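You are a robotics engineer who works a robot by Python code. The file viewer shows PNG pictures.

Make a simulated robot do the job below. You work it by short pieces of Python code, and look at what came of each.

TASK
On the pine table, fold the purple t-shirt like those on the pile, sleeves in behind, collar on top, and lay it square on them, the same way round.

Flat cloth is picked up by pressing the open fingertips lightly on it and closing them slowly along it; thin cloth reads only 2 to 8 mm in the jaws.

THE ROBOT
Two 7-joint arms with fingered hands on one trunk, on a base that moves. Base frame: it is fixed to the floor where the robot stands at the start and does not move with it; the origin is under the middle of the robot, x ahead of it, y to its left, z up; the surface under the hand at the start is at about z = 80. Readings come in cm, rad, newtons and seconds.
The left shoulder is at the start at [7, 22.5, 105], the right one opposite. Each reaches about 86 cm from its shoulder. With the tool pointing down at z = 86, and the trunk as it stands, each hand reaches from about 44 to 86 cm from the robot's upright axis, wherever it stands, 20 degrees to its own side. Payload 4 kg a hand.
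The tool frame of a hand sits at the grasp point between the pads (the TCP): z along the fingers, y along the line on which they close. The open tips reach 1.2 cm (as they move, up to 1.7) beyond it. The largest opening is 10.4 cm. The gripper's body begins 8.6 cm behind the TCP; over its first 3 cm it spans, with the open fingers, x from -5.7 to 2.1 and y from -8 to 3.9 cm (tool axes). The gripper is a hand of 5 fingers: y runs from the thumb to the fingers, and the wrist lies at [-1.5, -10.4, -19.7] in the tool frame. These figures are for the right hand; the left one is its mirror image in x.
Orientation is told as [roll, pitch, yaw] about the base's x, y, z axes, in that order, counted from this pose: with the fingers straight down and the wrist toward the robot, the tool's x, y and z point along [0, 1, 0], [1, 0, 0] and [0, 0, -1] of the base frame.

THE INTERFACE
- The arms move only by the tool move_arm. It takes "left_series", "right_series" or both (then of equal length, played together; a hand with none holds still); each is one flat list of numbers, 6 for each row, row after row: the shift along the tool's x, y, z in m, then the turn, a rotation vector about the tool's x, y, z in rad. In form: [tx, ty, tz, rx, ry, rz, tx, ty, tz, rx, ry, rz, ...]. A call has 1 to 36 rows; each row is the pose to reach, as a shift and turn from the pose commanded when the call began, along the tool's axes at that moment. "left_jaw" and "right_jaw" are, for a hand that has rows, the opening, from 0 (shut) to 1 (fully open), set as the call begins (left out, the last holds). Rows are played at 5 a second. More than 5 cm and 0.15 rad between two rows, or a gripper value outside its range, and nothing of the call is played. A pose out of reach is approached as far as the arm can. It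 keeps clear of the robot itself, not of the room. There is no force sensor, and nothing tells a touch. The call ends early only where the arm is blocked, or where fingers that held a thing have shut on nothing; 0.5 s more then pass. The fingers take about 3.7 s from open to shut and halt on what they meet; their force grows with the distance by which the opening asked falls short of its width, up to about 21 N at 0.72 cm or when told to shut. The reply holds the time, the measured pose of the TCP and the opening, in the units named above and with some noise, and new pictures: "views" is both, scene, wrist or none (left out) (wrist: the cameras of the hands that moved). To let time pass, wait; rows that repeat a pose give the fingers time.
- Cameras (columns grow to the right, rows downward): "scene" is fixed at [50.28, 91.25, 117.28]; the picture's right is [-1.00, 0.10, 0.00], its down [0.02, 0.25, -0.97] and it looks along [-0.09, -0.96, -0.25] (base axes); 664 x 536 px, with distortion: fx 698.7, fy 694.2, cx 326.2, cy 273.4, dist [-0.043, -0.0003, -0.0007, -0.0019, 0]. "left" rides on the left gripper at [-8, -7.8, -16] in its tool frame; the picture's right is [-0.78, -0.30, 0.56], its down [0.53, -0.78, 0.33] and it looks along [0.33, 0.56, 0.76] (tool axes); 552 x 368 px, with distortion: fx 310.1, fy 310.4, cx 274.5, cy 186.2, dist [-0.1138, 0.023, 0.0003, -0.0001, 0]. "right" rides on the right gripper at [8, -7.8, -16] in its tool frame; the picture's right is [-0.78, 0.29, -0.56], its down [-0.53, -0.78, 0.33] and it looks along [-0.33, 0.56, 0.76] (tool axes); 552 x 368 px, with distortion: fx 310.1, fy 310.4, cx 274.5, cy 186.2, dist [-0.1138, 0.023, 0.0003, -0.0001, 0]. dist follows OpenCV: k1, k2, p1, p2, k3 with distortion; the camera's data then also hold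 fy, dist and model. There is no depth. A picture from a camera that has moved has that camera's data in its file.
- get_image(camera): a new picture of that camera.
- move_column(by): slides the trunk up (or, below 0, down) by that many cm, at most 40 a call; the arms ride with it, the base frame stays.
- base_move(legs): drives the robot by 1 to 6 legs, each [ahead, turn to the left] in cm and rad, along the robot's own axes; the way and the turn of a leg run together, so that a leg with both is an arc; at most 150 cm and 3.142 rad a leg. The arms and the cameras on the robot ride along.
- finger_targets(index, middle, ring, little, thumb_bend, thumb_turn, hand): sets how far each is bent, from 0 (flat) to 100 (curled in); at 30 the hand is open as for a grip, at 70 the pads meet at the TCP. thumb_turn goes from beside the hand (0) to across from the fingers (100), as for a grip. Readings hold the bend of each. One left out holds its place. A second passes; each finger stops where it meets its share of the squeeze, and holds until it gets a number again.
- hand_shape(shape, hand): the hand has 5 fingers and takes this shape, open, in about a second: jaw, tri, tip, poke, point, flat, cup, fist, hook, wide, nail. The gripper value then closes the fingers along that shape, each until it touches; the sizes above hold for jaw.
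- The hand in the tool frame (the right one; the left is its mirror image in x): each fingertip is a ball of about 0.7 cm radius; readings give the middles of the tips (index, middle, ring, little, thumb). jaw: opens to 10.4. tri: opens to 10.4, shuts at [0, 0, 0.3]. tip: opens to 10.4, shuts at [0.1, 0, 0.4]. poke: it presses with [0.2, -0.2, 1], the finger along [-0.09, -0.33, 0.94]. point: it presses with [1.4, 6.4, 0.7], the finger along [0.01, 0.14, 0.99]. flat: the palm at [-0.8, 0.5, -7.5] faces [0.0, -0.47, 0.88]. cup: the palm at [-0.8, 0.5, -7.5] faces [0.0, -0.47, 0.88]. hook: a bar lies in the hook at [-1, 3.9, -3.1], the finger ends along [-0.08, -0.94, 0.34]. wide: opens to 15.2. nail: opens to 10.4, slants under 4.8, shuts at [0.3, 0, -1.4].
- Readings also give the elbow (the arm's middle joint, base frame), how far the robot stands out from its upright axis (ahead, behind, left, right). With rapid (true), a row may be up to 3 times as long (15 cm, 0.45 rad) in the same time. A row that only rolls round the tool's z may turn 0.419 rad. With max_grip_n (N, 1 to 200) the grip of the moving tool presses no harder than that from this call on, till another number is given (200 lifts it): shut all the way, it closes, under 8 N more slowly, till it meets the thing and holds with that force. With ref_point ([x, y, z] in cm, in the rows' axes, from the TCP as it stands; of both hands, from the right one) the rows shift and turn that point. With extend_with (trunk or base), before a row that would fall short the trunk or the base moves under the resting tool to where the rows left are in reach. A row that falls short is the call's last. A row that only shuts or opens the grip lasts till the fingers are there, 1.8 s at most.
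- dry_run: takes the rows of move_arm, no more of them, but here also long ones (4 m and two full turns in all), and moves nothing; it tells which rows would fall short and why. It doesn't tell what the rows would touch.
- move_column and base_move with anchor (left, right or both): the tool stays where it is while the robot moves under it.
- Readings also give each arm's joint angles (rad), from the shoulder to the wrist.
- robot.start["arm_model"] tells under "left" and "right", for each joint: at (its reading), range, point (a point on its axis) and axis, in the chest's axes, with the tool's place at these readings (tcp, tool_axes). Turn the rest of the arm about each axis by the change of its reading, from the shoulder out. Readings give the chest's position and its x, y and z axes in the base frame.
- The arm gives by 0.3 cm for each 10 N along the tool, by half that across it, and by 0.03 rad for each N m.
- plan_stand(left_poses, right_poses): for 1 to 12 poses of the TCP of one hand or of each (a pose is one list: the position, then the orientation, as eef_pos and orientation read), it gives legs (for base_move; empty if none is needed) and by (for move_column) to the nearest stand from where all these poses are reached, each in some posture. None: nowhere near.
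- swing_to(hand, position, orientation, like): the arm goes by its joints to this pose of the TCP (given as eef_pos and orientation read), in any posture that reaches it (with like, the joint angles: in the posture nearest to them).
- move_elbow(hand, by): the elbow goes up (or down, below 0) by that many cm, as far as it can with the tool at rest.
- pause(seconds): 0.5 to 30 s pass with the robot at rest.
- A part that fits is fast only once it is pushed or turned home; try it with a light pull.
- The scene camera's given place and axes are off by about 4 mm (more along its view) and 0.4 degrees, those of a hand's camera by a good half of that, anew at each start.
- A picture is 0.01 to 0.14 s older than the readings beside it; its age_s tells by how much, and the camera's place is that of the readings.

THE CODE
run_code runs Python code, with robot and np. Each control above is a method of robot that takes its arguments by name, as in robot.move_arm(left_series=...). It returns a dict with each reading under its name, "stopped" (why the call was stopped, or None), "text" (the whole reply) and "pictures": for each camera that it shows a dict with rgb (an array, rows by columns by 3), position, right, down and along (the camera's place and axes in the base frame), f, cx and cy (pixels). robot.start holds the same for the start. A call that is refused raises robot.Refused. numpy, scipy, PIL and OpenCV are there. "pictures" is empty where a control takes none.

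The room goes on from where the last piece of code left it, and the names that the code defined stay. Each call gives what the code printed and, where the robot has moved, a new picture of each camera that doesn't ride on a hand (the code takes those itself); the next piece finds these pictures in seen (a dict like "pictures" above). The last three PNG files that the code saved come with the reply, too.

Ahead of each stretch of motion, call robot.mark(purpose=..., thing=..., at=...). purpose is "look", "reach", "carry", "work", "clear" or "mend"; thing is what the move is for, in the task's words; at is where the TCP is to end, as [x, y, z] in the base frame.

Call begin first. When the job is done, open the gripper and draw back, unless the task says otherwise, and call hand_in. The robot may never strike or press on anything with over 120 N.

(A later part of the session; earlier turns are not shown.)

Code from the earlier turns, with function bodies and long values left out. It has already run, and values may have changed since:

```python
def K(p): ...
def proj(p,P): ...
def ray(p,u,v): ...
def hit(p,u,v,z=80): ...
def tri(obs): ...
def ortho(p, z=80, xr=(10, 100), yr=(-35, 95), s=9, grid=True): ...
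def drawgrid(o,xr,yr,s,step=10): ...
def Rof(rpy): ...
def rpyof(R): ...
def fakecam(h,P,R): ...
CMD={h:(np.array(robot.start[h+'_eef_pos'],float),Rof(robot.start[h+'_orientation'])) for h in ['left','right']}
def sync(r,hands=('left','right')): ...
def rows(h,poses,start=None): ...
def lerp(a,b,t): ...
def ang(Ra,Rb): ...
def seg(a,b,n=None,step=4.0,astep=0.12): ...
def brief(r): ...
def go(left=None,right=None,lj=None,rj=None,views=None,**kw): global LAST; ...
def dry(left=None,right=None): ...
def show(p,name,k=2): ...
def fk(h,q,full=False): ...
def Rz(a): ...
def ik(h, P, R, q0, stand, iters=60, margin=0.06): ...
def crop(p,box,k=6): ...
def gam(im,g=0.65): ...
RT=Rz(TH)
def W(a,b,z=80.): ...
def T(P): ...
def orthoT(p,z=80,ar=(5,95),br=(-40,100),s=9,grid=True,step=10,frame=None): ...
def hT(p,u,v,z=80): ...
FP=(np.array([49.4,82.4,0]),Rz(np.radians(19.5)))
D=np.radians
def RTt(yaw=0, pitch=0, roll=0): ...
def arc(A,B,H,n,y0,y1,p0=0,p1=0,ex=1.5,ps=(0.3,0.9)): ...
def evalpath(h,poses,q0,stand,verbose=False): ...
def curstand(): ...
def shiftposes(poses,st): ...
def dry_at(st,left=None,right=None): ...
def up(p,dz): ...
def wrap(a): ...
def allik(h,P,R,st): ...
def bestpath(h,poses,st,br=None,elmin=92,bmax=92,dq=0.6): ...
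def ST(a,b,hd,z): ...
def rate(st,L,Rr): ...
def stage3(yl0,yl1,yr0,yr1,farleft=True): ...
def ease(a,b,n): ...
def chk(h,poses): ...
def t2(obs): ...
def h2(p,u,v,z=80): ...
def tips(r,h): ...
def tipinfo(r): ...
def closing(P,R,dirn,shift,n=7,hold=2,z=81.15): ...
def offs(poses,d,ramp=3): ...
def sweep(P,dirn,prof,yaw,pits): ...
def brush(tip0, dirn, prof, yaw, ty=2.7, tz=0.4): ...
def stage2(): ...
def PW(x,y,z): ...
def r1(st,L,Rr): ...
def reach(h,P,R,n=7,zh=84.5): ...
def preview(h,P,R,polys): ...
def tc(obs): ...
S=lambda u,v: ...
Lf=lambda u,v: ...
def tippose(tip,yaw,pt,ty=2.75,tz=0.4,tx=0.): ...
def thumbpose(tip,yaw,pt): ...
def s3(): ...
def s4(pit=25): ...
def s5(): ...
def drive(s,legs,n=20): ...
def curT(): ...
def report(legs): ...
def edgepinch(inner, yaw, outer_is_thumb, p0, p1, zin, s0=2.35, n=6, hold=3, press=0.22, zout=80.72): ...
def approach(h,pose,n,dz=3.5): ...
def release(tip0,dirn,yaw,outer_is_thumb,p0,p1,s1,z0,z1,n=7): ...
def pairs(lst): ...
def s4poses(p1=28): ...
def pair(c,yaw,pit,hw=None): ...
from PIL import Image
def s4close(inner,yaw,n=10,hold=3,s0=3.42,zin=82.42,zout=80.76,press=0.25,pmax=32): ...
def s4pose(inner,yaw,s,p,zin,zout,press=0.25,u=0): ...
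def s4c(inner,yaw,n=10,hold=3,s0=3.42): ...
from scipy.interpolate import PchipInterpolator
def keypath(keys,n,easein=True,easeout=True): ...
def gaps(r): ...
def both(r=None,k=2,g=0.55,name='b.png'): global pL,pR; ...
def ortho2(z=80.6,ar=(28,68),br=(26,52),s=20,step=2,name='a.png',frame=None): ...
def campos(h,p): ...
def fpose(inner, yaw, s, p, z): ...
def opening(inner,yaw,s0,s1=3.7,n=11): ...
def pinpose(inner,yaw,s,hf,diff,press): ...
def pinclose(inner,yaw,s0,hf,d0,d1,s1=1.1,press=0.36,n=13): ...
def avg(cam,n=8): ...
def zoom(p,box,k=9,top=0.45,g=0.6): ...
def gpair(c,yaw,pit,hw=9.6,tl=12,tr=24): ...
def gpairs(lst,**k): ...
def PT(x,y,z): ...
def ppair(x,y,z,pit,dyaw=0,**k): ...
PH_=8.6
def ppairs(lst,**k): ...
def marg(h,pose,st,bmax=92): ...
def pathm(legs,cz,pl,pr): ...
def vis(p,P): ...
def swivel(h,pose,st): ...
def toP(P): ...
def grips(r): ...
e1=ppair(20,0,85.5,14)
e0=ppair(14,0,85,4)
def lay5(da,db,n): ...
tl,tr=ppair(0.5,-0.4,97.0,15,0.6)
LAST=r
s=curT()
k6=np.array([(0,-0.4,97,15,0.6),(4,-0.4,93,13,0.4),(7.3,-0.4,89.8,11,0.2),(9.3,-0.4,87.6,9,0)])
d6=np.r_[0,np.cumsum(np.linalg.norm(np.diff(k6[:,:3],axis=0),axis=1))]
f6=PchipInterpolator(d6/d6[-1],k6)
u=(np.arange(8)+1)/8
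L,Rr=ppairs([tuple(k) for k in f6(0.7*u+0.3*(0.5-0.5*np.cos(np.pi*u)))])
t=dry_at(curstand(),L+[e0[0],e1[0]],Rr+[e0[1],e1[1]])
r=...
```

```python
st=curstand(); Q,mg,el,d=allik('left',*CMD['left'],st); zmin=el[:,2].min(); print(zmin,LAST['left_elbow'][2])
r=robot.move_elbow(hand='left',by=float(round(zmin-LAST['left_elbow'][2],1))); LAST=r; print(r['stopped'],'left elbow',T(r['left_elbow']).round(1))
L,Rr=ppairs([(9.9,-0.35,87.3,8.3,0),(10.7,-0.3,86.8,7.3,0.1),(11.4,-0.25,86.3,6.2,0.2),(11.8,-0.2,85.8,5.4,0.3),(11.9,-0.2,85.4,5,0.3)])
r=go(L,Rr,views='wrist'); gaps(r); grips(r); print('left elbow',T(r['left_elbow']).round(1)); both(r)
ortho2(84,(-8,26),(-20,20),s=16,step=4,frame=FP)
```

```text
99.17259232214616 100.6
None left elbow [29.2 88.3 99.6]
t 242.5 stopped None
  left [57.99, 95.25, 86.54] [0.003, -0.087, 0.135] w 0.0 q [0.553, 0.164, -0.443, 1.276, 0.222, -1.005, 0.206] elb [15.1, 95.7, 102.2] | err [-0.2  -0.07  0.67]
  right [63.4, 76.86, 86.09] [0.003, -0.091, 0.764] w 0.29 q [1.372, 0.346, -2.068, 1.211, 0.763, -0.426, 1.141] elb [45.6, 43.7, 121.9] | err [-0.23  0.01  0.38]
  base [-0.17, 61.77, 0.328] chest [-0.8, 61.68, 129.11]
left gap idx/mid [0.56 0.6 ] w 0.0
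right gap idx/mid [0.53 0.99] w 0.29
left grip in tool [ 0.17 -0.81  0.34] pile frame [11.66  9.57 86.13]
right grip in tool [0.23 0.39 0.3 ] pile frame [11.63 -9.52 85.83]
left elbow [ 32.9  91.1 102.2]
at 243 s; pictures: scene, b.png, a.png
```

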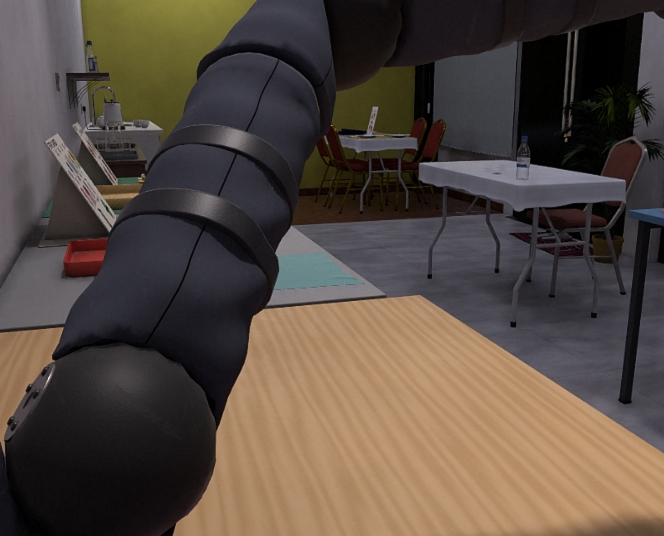

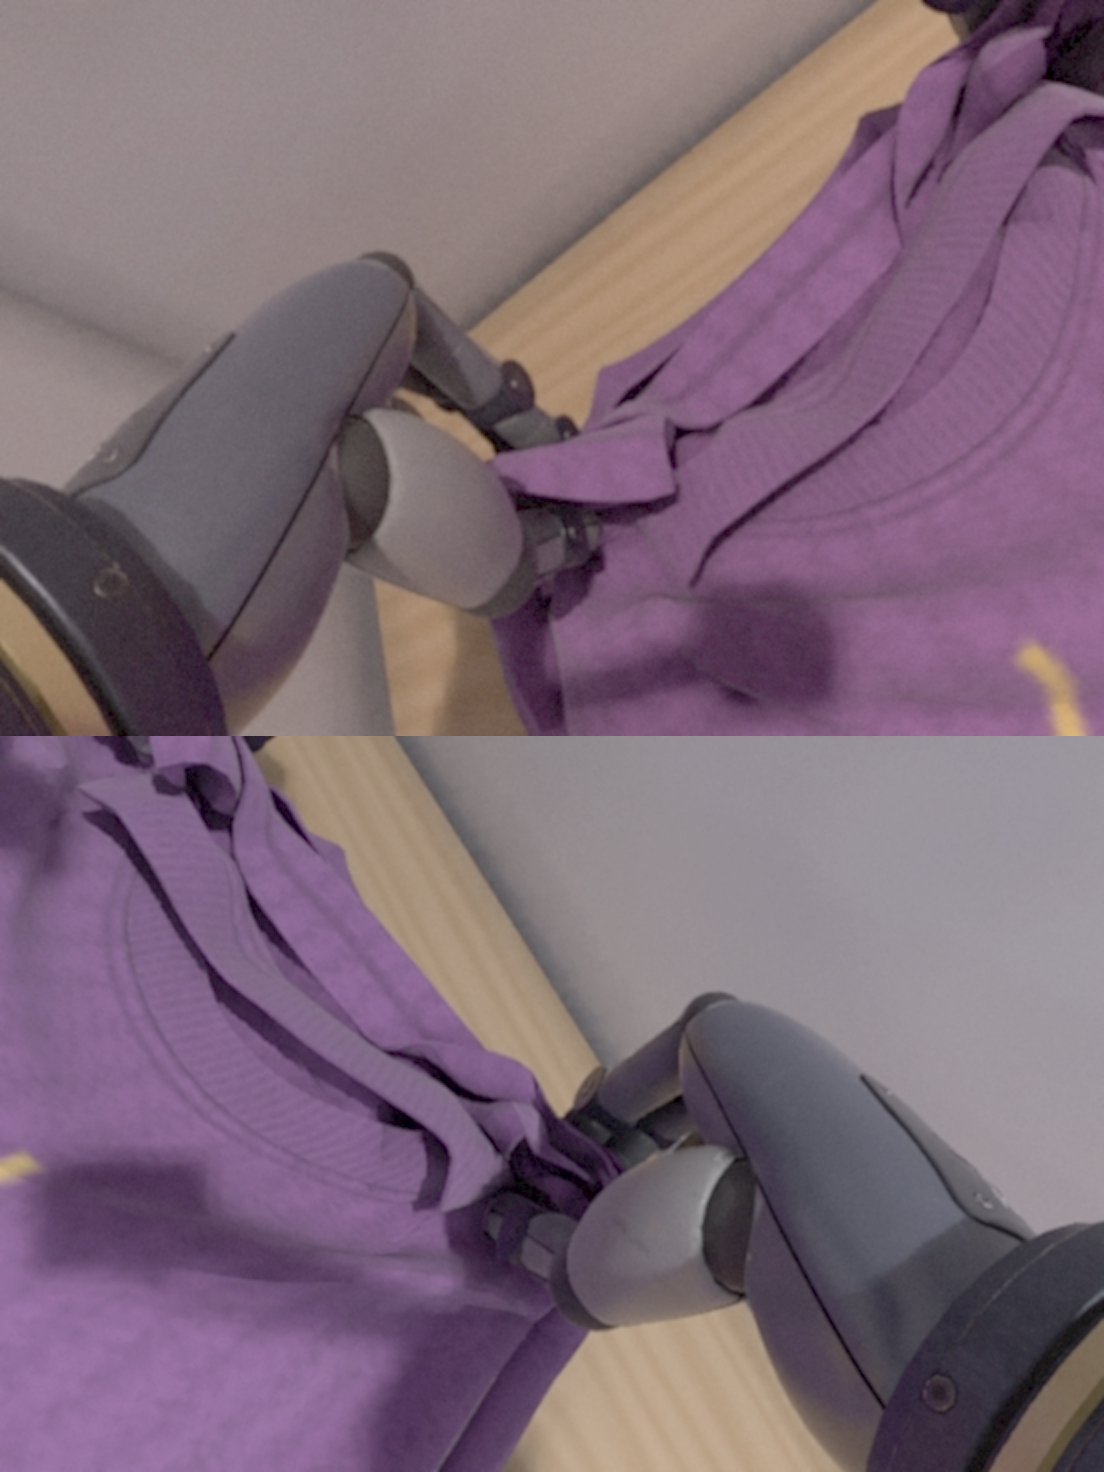

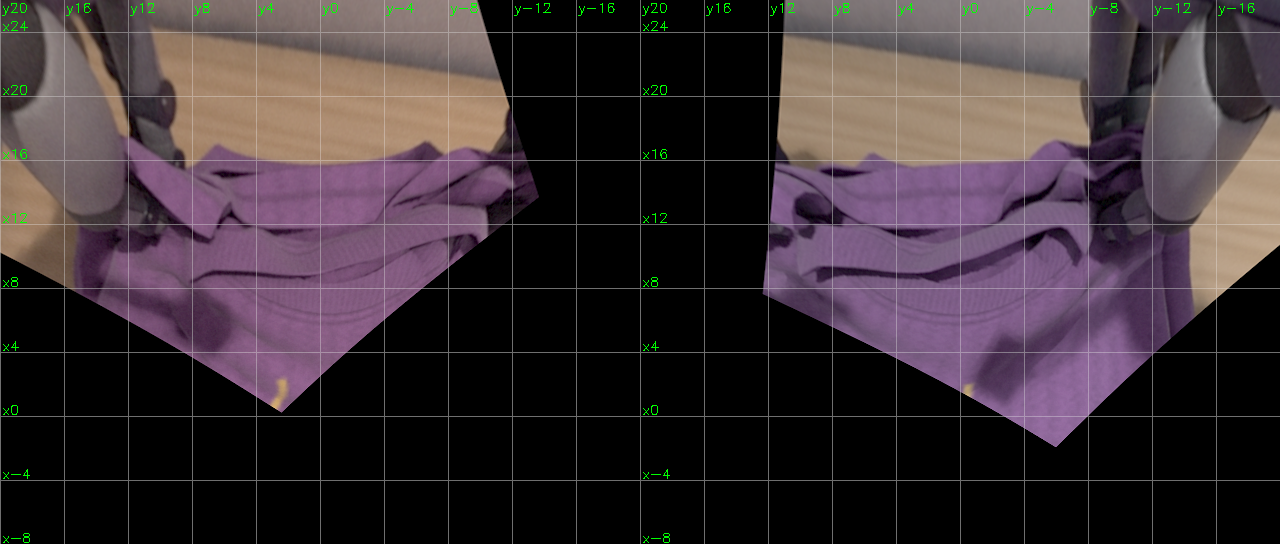

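```python
robot.mark(purpose='clear',thing='folded purple t-shirt on the pile',at=[float(x) for x in PW(10,9.5,94)])
def ptool(x,y,z,yaw,pit,t): R=RTt(PH_+yaw,pit); return (PW(x,y,z)-R@np.array(t),R)
def rel(y,yaw,ty0,z0,n=8,s1=3.35):
    out=[]
    for i in range(1,n+1):
        u=np.clip((i-0.5)/(n-0.5),0,1); sft=0.7+(s1-0.7)*u; ty=min(ty0,-sft)
        out.append(ptool(10.85,y,z0+0.35+1.2*u,yaw,5-7*u,(0,ty,0.3)))
    return out
thl=toP(W(*tips(LAST,'left')[4])); thr=toP(W(*tips(LAST,'right')[4])); print(thl.round(2),thr.round(2))
oL=rel(thl[1],-11.7,-1.7,thl[2]); oR=rel(thr[1],24.3,-0.6,thr[2])
uL=ease(oL[-1],ptool(9,11,94,-10,2,(0,0,0)),5); uR=ease(oR[-1],ptool(9,-10,94,20,2,(0,0,0)),5)
uL[0]=(oL[-1][0]+[0,0,1.3],uL[0][1]); uR[0]=(oR[-1][0]+[0,0,1.3],uR[0][1])
print(chk('left',oL+uL),chk('right',oR+uR),[round(float(np.linalg.norm(campos('left',a)-campos('right',b))),1) for a,b in zip(oL+uL,oR+uR)])
t=dry_at(curstand(),oL+uL,oR+uR); print(t)
if 'every row' in t:
    r=go(oL,oR,lj=0.5,rj=0.5,views='wrist'); print('left elbow',T(r['left_elbow']).round(1)); both(r)
```

```text
[10.81  9.9  86.12] [10.67 -9.28 85.89]
(np.float64(2.34), np.float64(0.018)) (np.float64(2.35), np.float64(0.024)) [9.1, 8.7, 8.4, 8.0, 7.6, 7.3, 6.9, 6.6, 6.5, 7.8, 8.6, 9.3, 9.9]
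every row is in reach
t 244.9 stopped None
  left [59.61, 95.81, 87.88] [0.002, 0.033, 0.138] w 5.2 q [0.723, 0.194, -0.572, 1.14, 0.356, -1.101, 0.253] elb [18.8, 97.7, 105.8] | err [-0.04 -0.    0.03]
  right [65.06, 79.62, 87.63] [0.004, 0.035, 0.764] w 5.22 q [1.417, 0.201, -2.079, 0.991, 1.33, -0.494, 0.663] elb [45.4, 48.5, 123.1] | err [-0.09  0.02  0.01]
  base [-0.17, 61.78, 0.328] chest [-0.49, 61.8, 129.1]
left elbow [ 36.9  92.4 105.8]
at 245 s; pictures: scene, b.png
```

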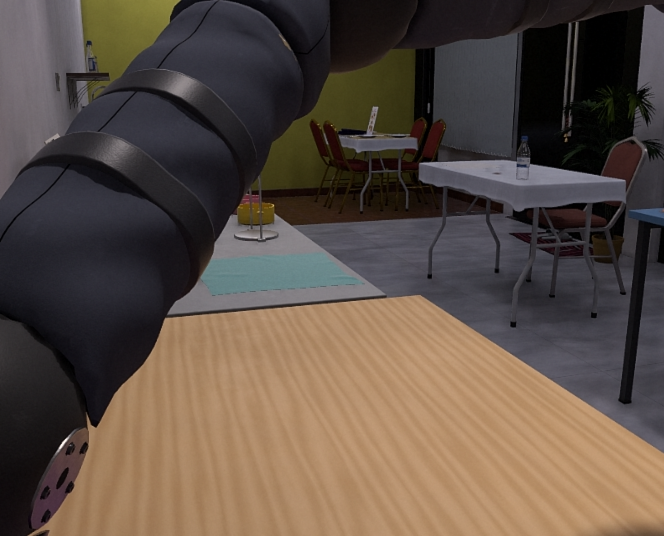

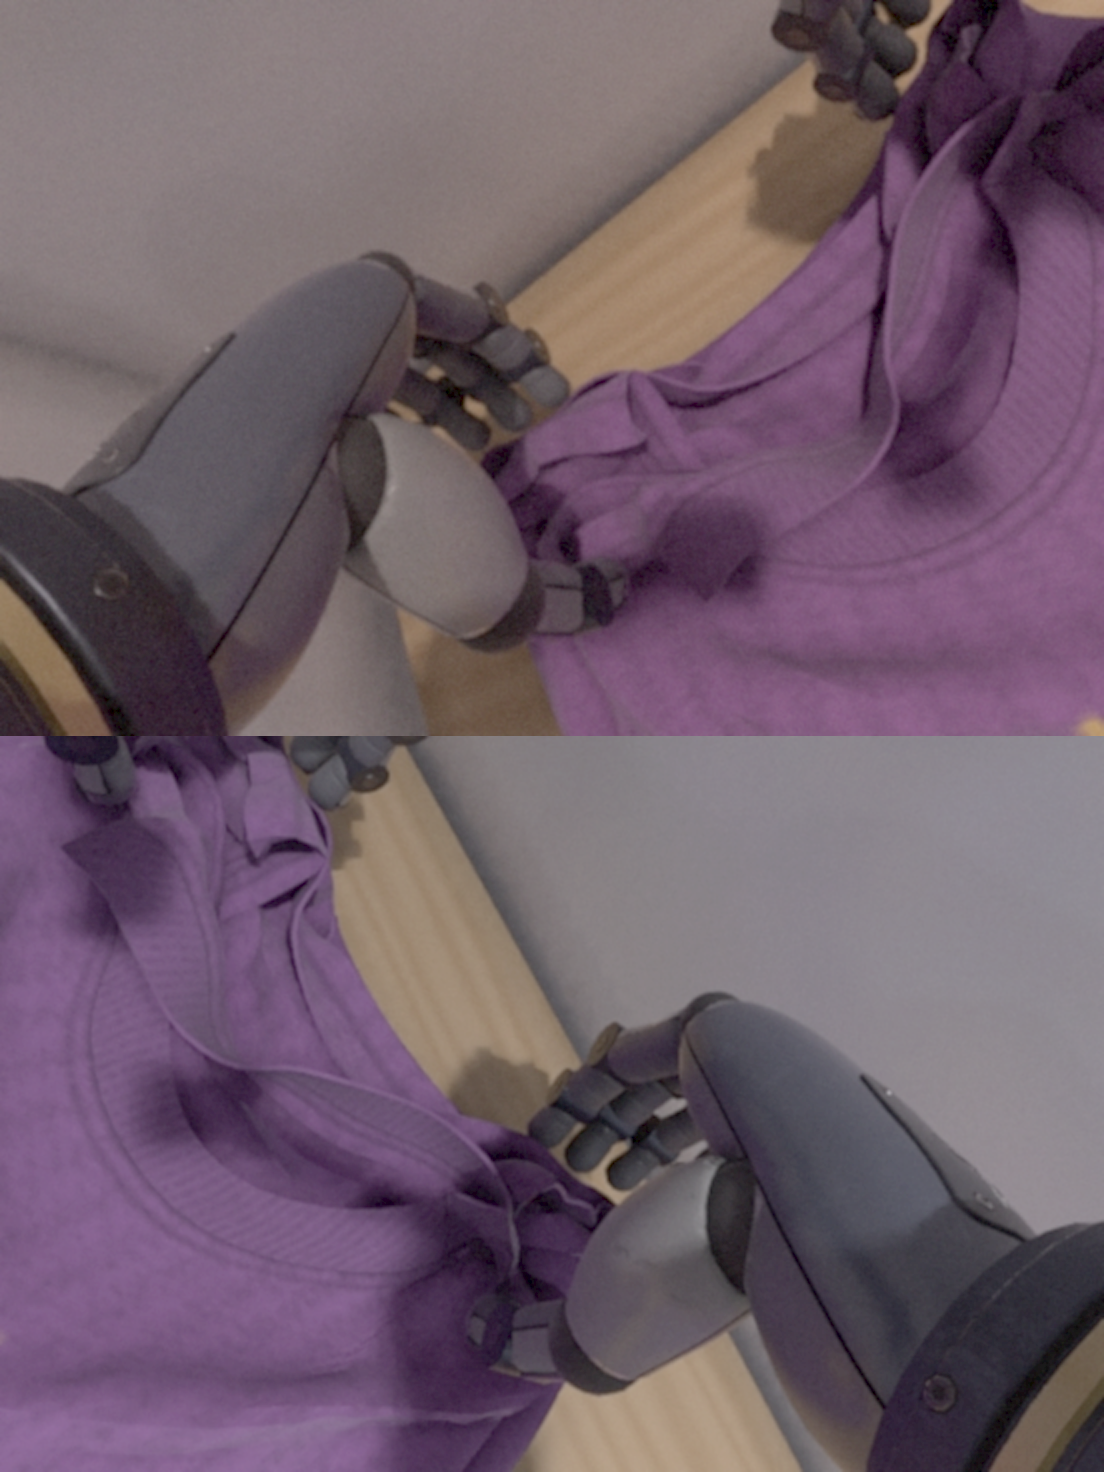

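```python
pL,pR=avg('left',6),avg('right',6); pL23,pR23=pL,pR
ortho2(85,(0,24),(-18,18),s=19,step=2,frame=FP)
Image.fromarray(np.vstack([zoom(pL,(230,160,470,330),5,0.6,0.9),zoom(pR,(0,0,240,170),5,0.6,0.9)])).save('b.png')
Image.fromarray(np.vstack([zoom(pL,(400,0,552,150),6,0.45,0.8),zoom(pR,(170,180,322,330),6,0.4,0.8)])).save('c.png')
for nm,a,b in [('L collar tip',(708,600),(64,847)),('hem L corner',(632,373),(330,862)),('rib kink',(893,420),(240,1068))]:
    X,e=tri([(pL,a[0]/2-.25,a[1]/2-.25),(pR,b[0]/2-.25,(b[1]-736)/2-.25)]); print(nm,toP(X).round(2),e)
```

```text
L collar tip [ 8.52  7.11 88.84] [array([0.8, 1.6]), array([ 1.9, -0.4])]
hem L corner [15.58  5.28 87.43] [array([0.5, 0.8]), array([ 0.8, -0.3])]
rib kink [ 9.55  0.85 86.77] [array([-0.1, -0. ]), array([-0., -0.])]
at 246 s; pictures: a.png, b.png, c.png
```

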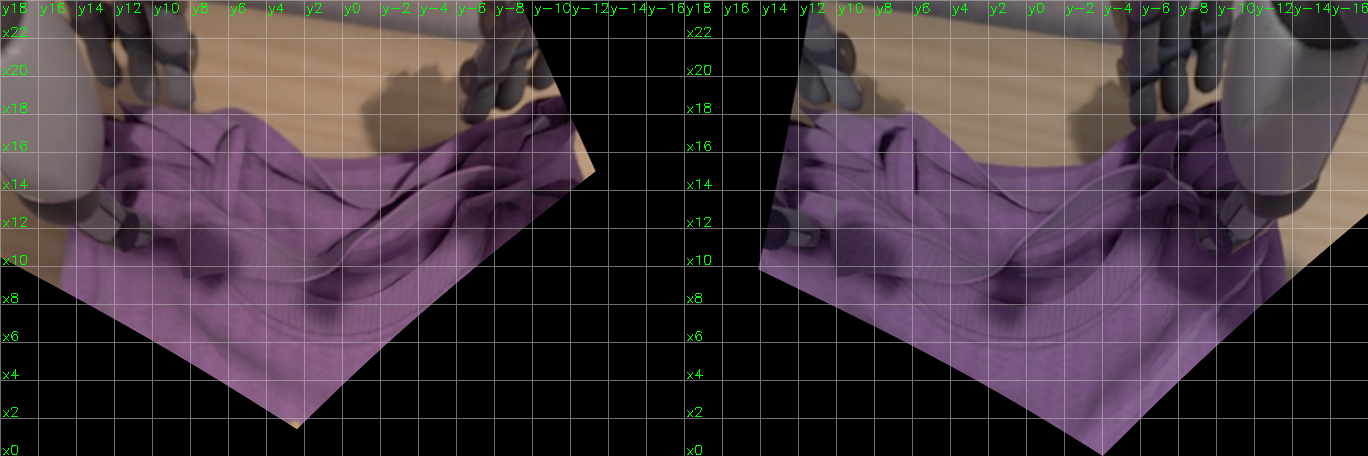

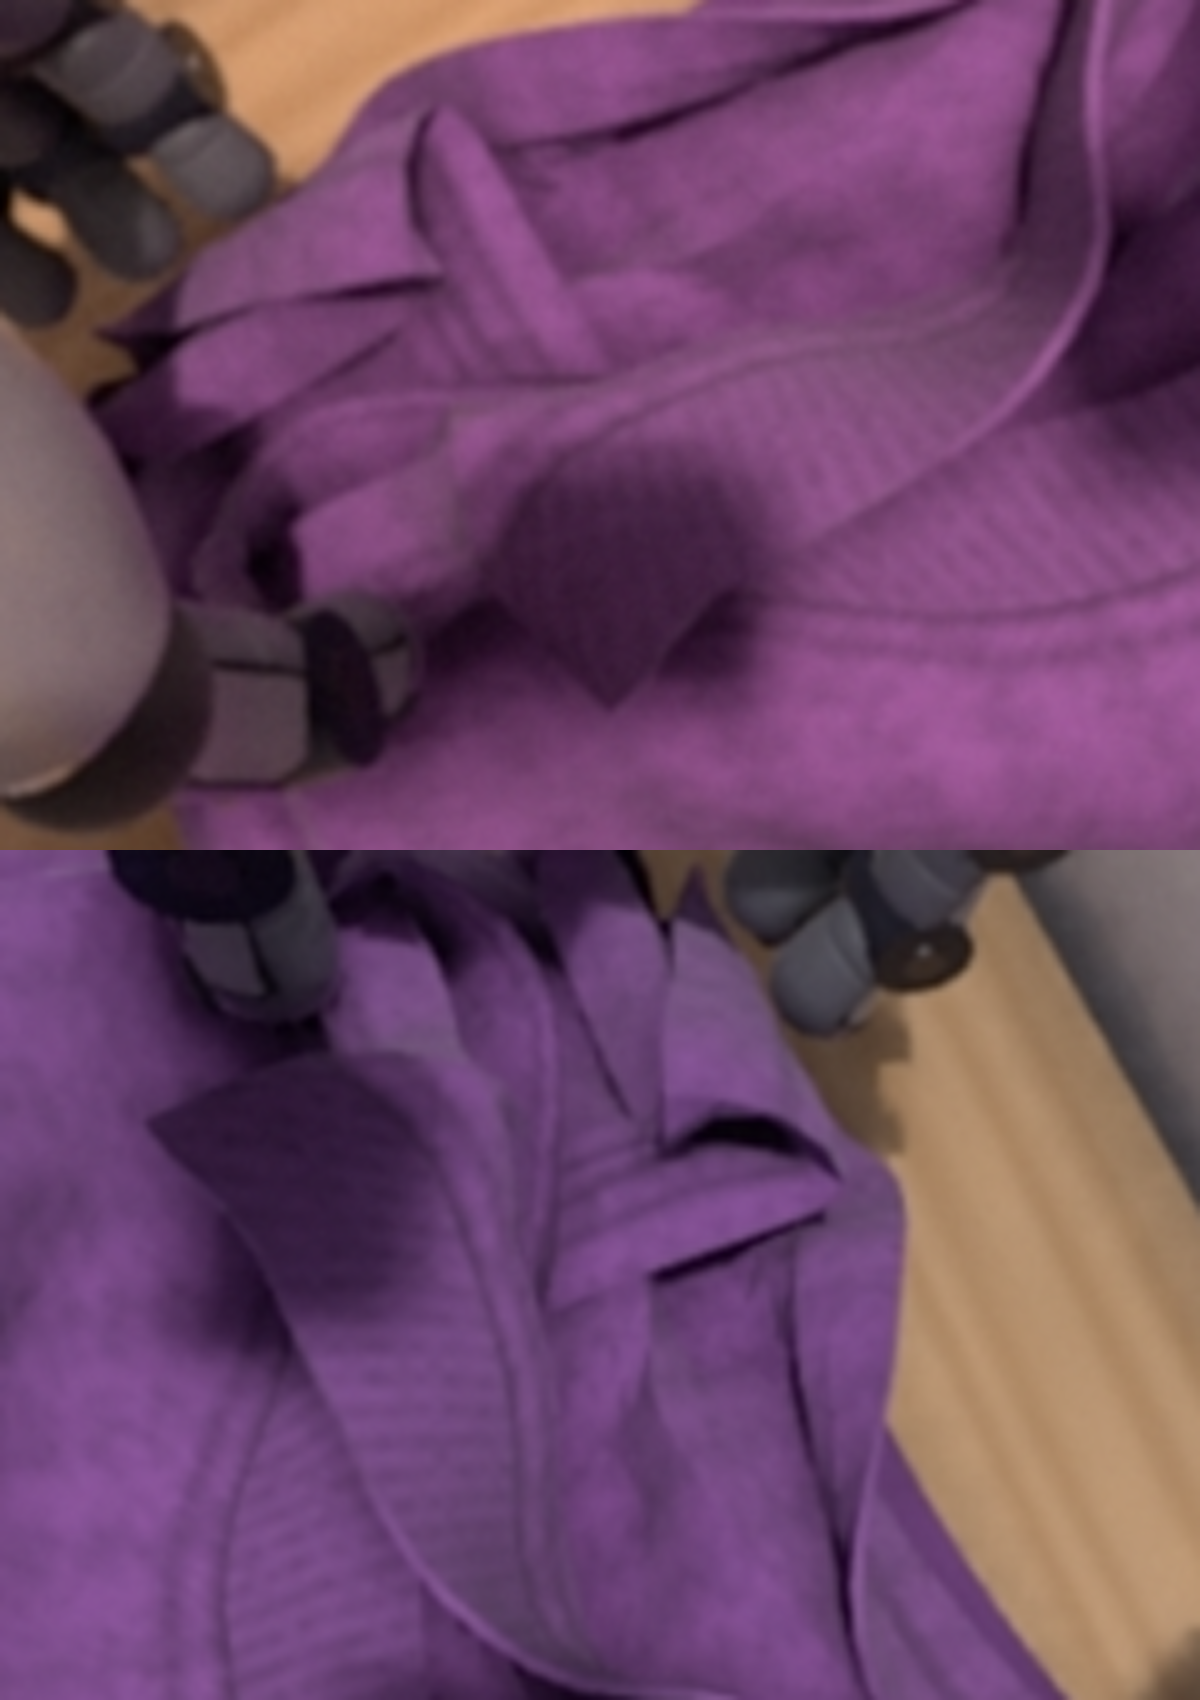

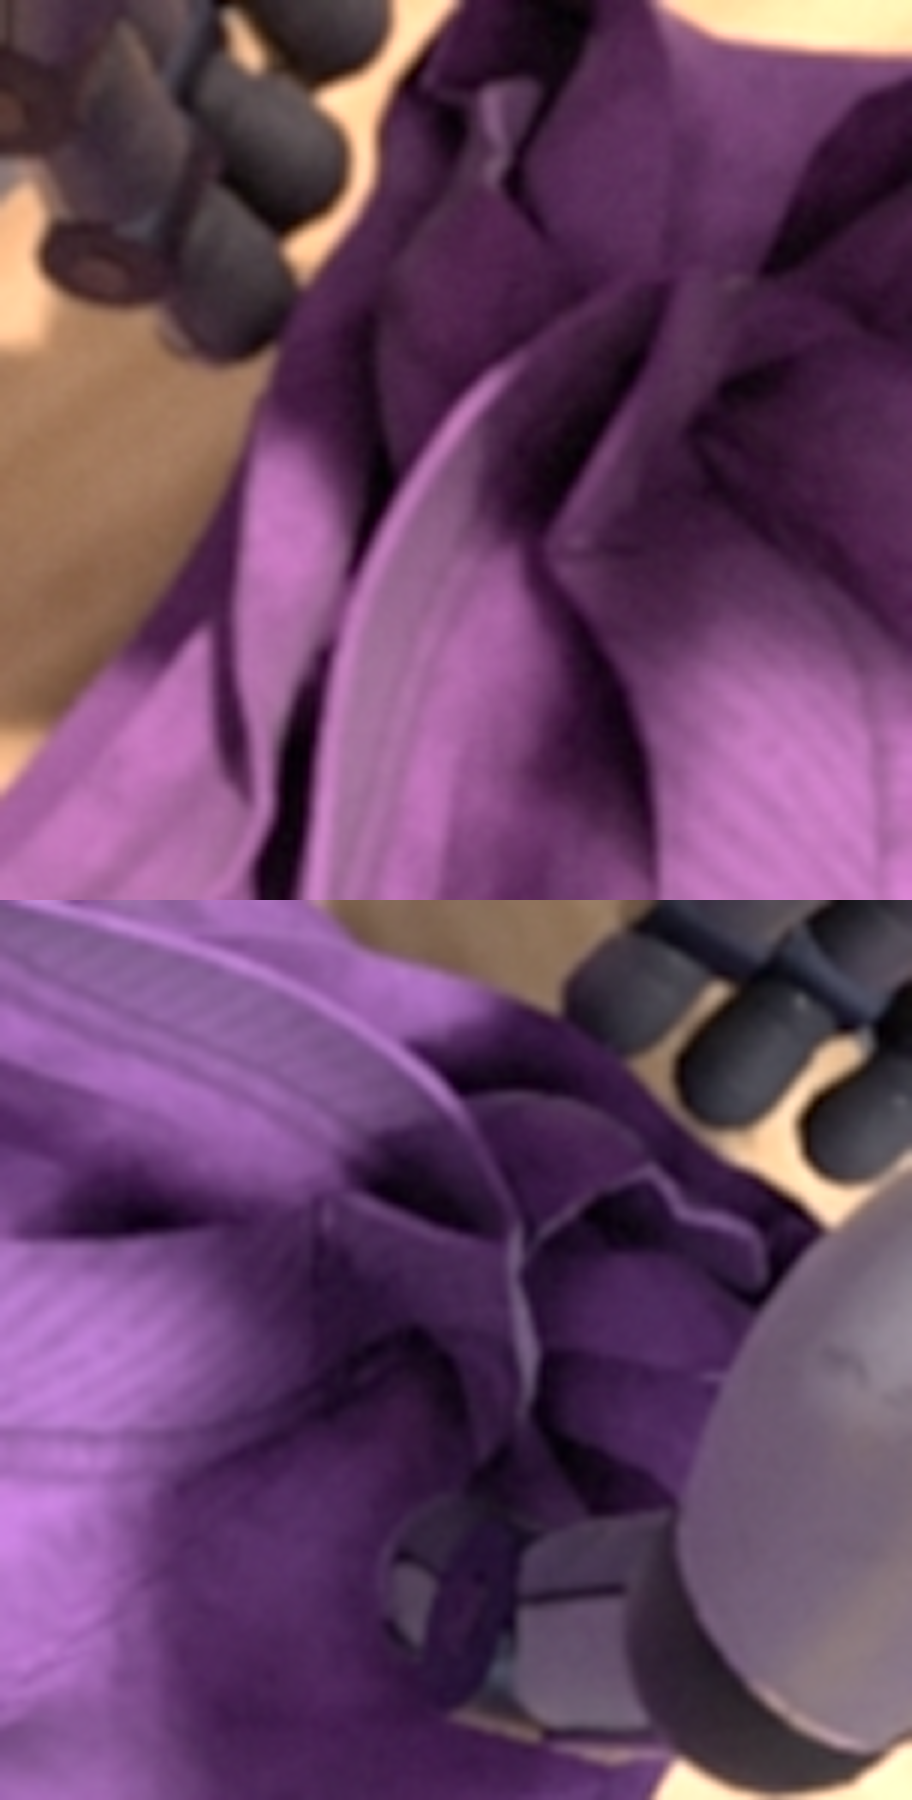

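```python
for nm,a,b in [('L collar base',(328,280),(65,42)),('R collar corner',(400+545/6,545/6),(170+325/6,180+(1205-900)/6)),('R seam crease',(400+697/6,440/6),(170+425/6,180+(1332-900)/6)),('R rib joint',(400+665/6,280/6),(170+517/6,180+(1245-900)/6)),('R collar tip',(400+752/6,282/6),(170+528/6,180+(1420-900)/6))]:
    X,e=tri([(pL,*a),(pR,*b)]); print(nm,toP(X).round(2),e)
def thp(x,y,z,yaw,pit,s=2.6): return ptool(x,y,z,yaw,pit,(0,-s,0.31))
prof=[(10.0,88.2,4),(8.6,88.2,11),(7.4,87.6,17),(7.0,86.9,22),(7.6,86.6,24),(8.8,86.55,24),(10.1,86.55,24),(11.4,86.55,23),(12.7,86.55,22),(14,86.5,21),(15.2,86.45,20),(16.3,86.45,20),(17,86.9,20)]
ss=[3.1,2.8]+[2.6]*20
sL=[thp(x,np.interp(i,[0,3],[9.7,8.9]),z,-12-min(i,3)*1.3,p,ss[i]) for i,(x,z,p) in enumerate(prof)]
sR=[thp(x,np.interp(i,[0,3],[-9.2,-8.8]),z,24-min(i,3)*1.3,p,ss[i]) for i,(x,z,p) in enumerate(prof)]
print(chk('left',sL),chk('right',sR),[round(float(np.linalg.norm(campos('left',a)-campos('right',b))),1) for a,b in zip(sL,sR)])
print(dry_at(curstand(),sL,sR))
def wallx(h,pose):
    sg=1 if h=='right' else -1
    pts=np.array([[x*sg,y,z] for x,y,z in [(2.4,4.6,-1),(-5.8,4.6,-2),(2.4,5.3,-5),(-5.8,5.3,-6),(-5.8,4.5,-9)]])
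    return round(max(T(pose[0]+pose[1]@p)[0] for p in pts),1)
print([wallx('left',p) for p in sL[-3:]],[wallx('right',p) for p in sR[-3:]])
st=curstand()
for p in (CMD['left'],sL[3],sL[-1]):
    Q,mg,el,d=allik('left',*p,st); e=el@RT; print([(round(float(Q[1][i][2]),2),e[i][1:].round(0).tolist()) for i in np.argsort(-Q[1][:,2]) if -0.7<Q[1][i][2]<0 and e[i][2]<115][::2])
```

```text
L collar base [10.4   7.8  88.23] [array([-0.4, -0.9]), array([-1. ,  0.2])]
R collar corner [12.64 -5.63 86.45] [array([1.7, 2.3]), array([ 2.3, -1.2])]
R seam crease [12.55 -7.3  86.37] [array([0. , 0.1]), array([ 0.1, -0. ])]
R rib joint [12.5  -6.69 89.21] [array([0.8, 1.3]), array([ 1.2, -0.6])]
R collar tip [13.11 -8.81 86.37] [array([2.1, 2.7]), array([ 2.7, -1.5])]
(np.float64(1.83), np.float64(0.124)) (np.float64(1.75), np.float64(0.124)) [7.4, 8.2, 8.9, 9.2, 9.4, 9.4, 9.4, 9.3, 9.2, 9.0, 8.9, 8.9, 8.9]
every row is in reach
[np.float64(84.5), np.float64(85.5), np.float64(86.2)] [np.float64(88.5), np.float64(89.5), np.float64(90.2)]
[(-0.02, [83.0, 104.0]), (-0.17, [86.0, 104.0]), (-0.32, [88.0, 104.0]), (-0.47, [91.0, 105.0]), (-0.63, [93.0, 106.0])]
[(-0.05, [82.0, 98.0]), (-0.17, [86.0, 98.0]), (-0.3, [90.0, 98.0]), (-0.44, [93.0, 99.0]), (-0.59, [96.0, 101.0])]
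[(-0.08, [85.0, 103.0]), (-0.23, [87.0, 103.0]), (-0.38, [90.0, 103.0]), (-0.54, [92.0, 104.0])]
at 246 s; pictures: scene
```

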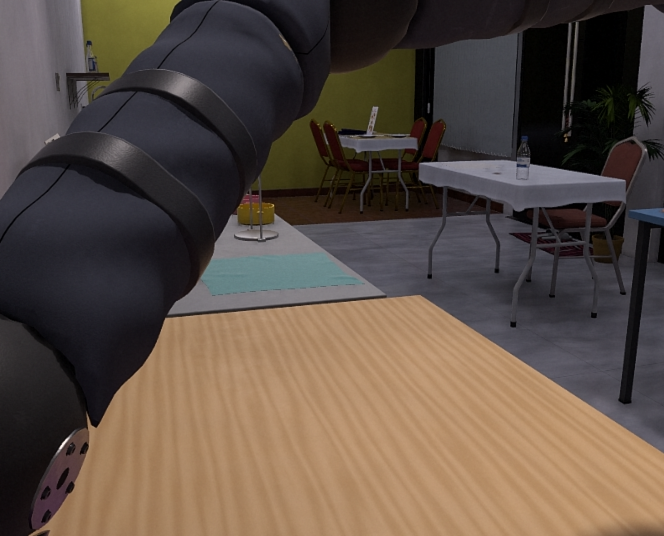

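```python
prof=[(10.0,88.0,4),(8.7,88.0,11),(7.6,87.6,17),(7.3,87.1,22),(8.0,86.9,24),(9.2,86.9,24),(10.5,86.95,24),(11.8,87.0,24),(13.0,87.0,23),(14.2,86.95,23),(15.3,86.85,23),(16.2,86.8,23)]
sL=[thp(x,np.interp(i,[0,3],[9.7,8.9]),z,-12-min(i,3)*1.3,p,ss[i]) for i,(x,z,p) in enumerate(prof)]
sR=[thp(x,np.interp(i,[0,3],[-9.2,-8.8]),z,24-min(i,3)*1.3,p,ss[i]) for i,(x,z,p) in enumerate(prof)]
robot.mark(purpose='work',thing='collar and shoulders of the purple t-shirt (smooth them flat)',at=[float(x) for x in sL[-1][0]])
r=robot.move_elbow(hand='left',by=-5); LAST=r; print(r['stopped'],'left elbow',T(r['left_elbow']).round(1),r['left_joint angles'])
t=dry_at(curstand(),sL,sR); print(t)
if 'every row' in t and r['left_joint angles'][2]>-0.33:
    r=go(sL,sR,lj=0.35,rj=0.35,views='wrist'); print('left elbow',T(r['left_elbow']).round(1)); both(r); ortho2(85.5,(0,24),(-18,18),s=19,step=2,frame=FP)
```

```text
None left elbow [ 36.3  88.6 104.3] [0.66, 0.07, -0.339, 1.136, 0.206, -1.138, 0.094]
every row is in reach
at 247 s; pictures: scene
```

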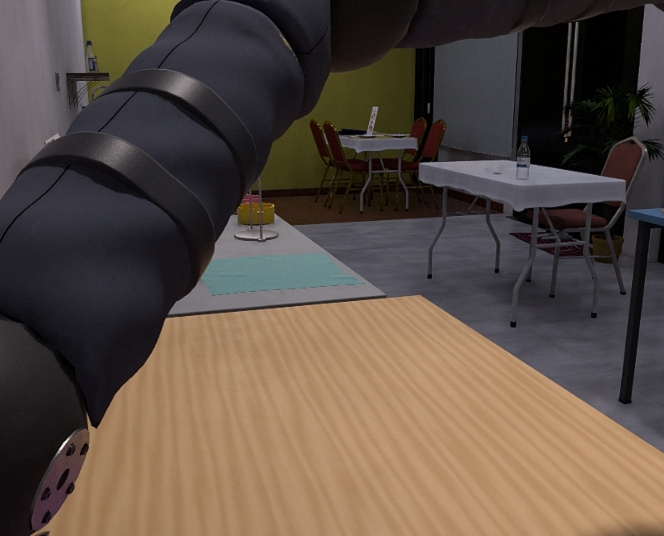

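```python
r=go(sL,sR,lj=0.35,rj=0.35,views='wrist'); print('left elbow',T(r['left_elbow']).round(1)); both(r); ortho2(85.5,(0,24),(-18,18),s=19,step=2,frame=FP)
```

```text
t 249.4 stopped None
  left [63.93, 96.39, 88.05] [-0.005, -0.4, 0.066] w 3.67 q [0.583, 0.194, -0.494, 1.147, 0.278, -0.567, 0.162] elb [15.5, 96.7, 102.9] | err [-0.04  0.05 -0.05]
  right [69.38, 81.02, 88.11] [0.002, -0.398, 0.693] w 3.58 q [1.175, 0.311, -1.773, 1.044, 0.082, -0.4, 1.52] elb [43.8, 44.5, 116.4] | err [0.02 0.06 0.01]
  base [-0.16, 61.78, 0.328] chest [-0.45, 61.83, 129.14]
left elbow [ 33.5  92.  102.9]
at 250 s; pictures: scene, b.png, a.png
```

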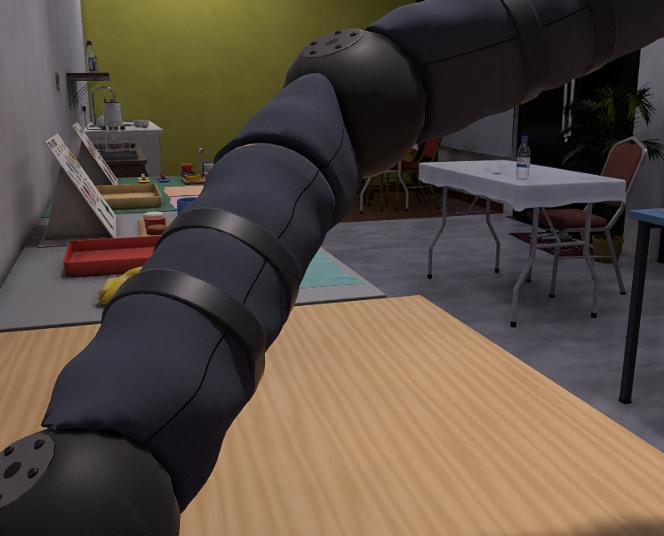

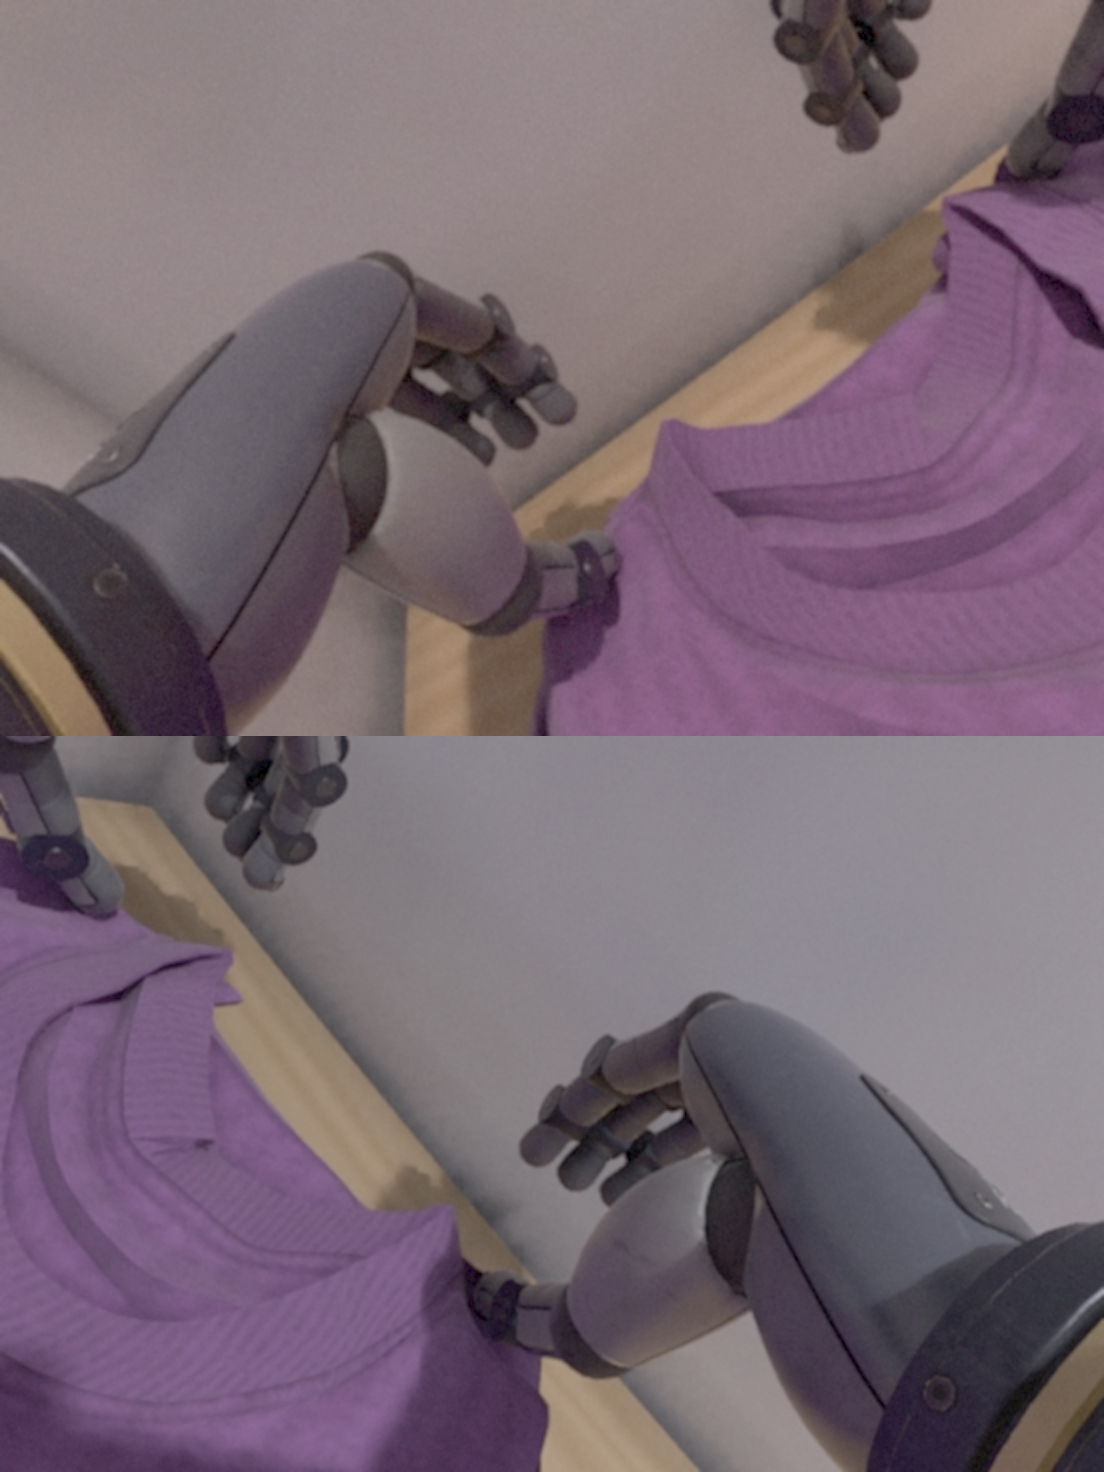

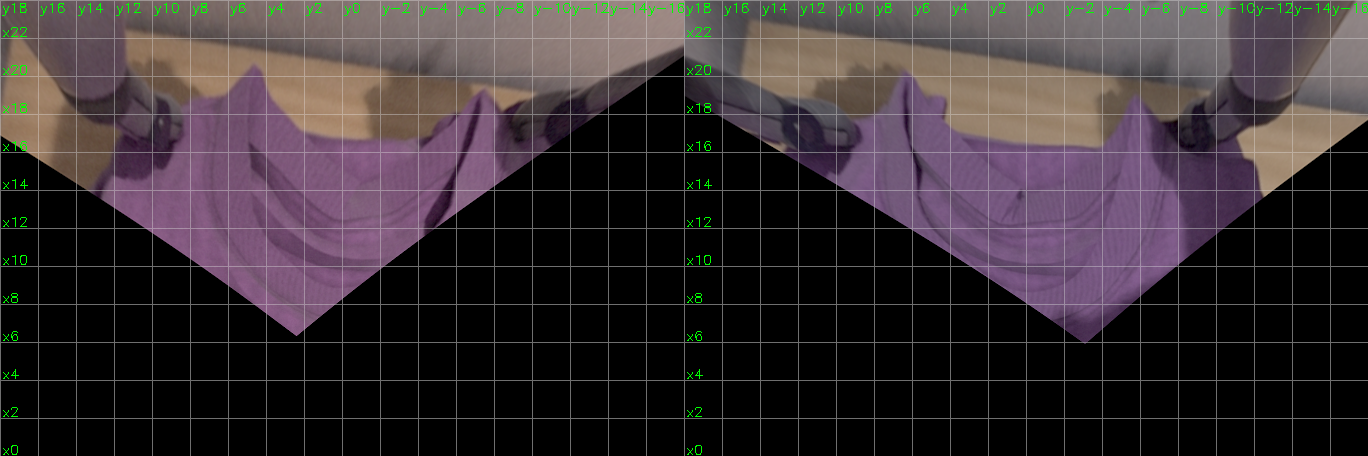

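```python
robot.mark(purpose='clear',thing='folded purple t-shirt on the pile',at=[float(x) for x in PW(10,10,98)])
tl=ptool(10,10,98,-12,2,(0,0,0)); tr=ptool(9,-13,98,22,2,(0,0,0))
a0=up(CMD['left'],1.2); b0=up(CMD['right'],1.2)
L=[a0]+ease(up(a0,1.2),tl,6); Rr=[b0]+ease(up(b0,1.2),tr,6)
print(chk('left',L),chk('right',Rr),[round(float(np.linalg.norm(campos('left',a)-campos('right',b))),1) for a,b in zip(L,Rr)])
Q,mg,el,d=allik('left',*tl,curstand()); e=el@RT; print([(round(float(Q[1][i][2]),2),e[i][1:].round(0).tolist()) for i in np.argsort(-Q[1][:,2]) if -0.9<Q[1][i][2]<0 and e[i][2]<125][::2])
t=dry_at(curstand(),L,Rr); print(t)
```

```text
(np.float64(2.51), np.float64(0.071)) (np.float64(2.65), np.float64(0.071)) [9.3, 9.8, 10.4, 11.1, 11.7, 12.3, 12.7]
[(-0.03, [82.0, 102.0]), (-0.16, [86.0, 102.0]), (-0.28, [90.0, 103.0]), (-0.42, [93.0, 104.0]), (-0.56, [97.0, 106.0]), (-0.72, [99.0, 108.0]), (-0.89, [102.0, 111.0])]
every row is in reach
at 250 s; pictures: scene
```

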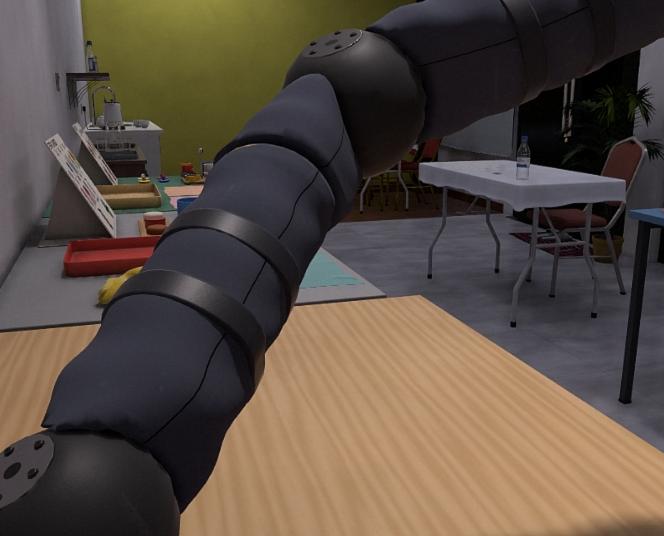

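```python
r=robot.move_column(by=10); LAST=r; sync(r); print(r['stopped'],r['chest position'],r['text'][:200] if r['stopped'] else '')
print(toP(r['left_eef_pos']).round(1),toP(r['right_eef_pos']).round(1),'left elbow',T(r['left_elbow']).round(1))
both(); ortho2(85.5,(0,24),(-18,18),s=19,step=2,frame=FP)
```

```text
None [-0.44, 61.84, 139.13] 
[18.4  8.3 98. ] [18.4 -8.  98. ] left elbow [ 33.5  92.  112.9]
at 255 s; pictures: scene, b.png, a.png
```

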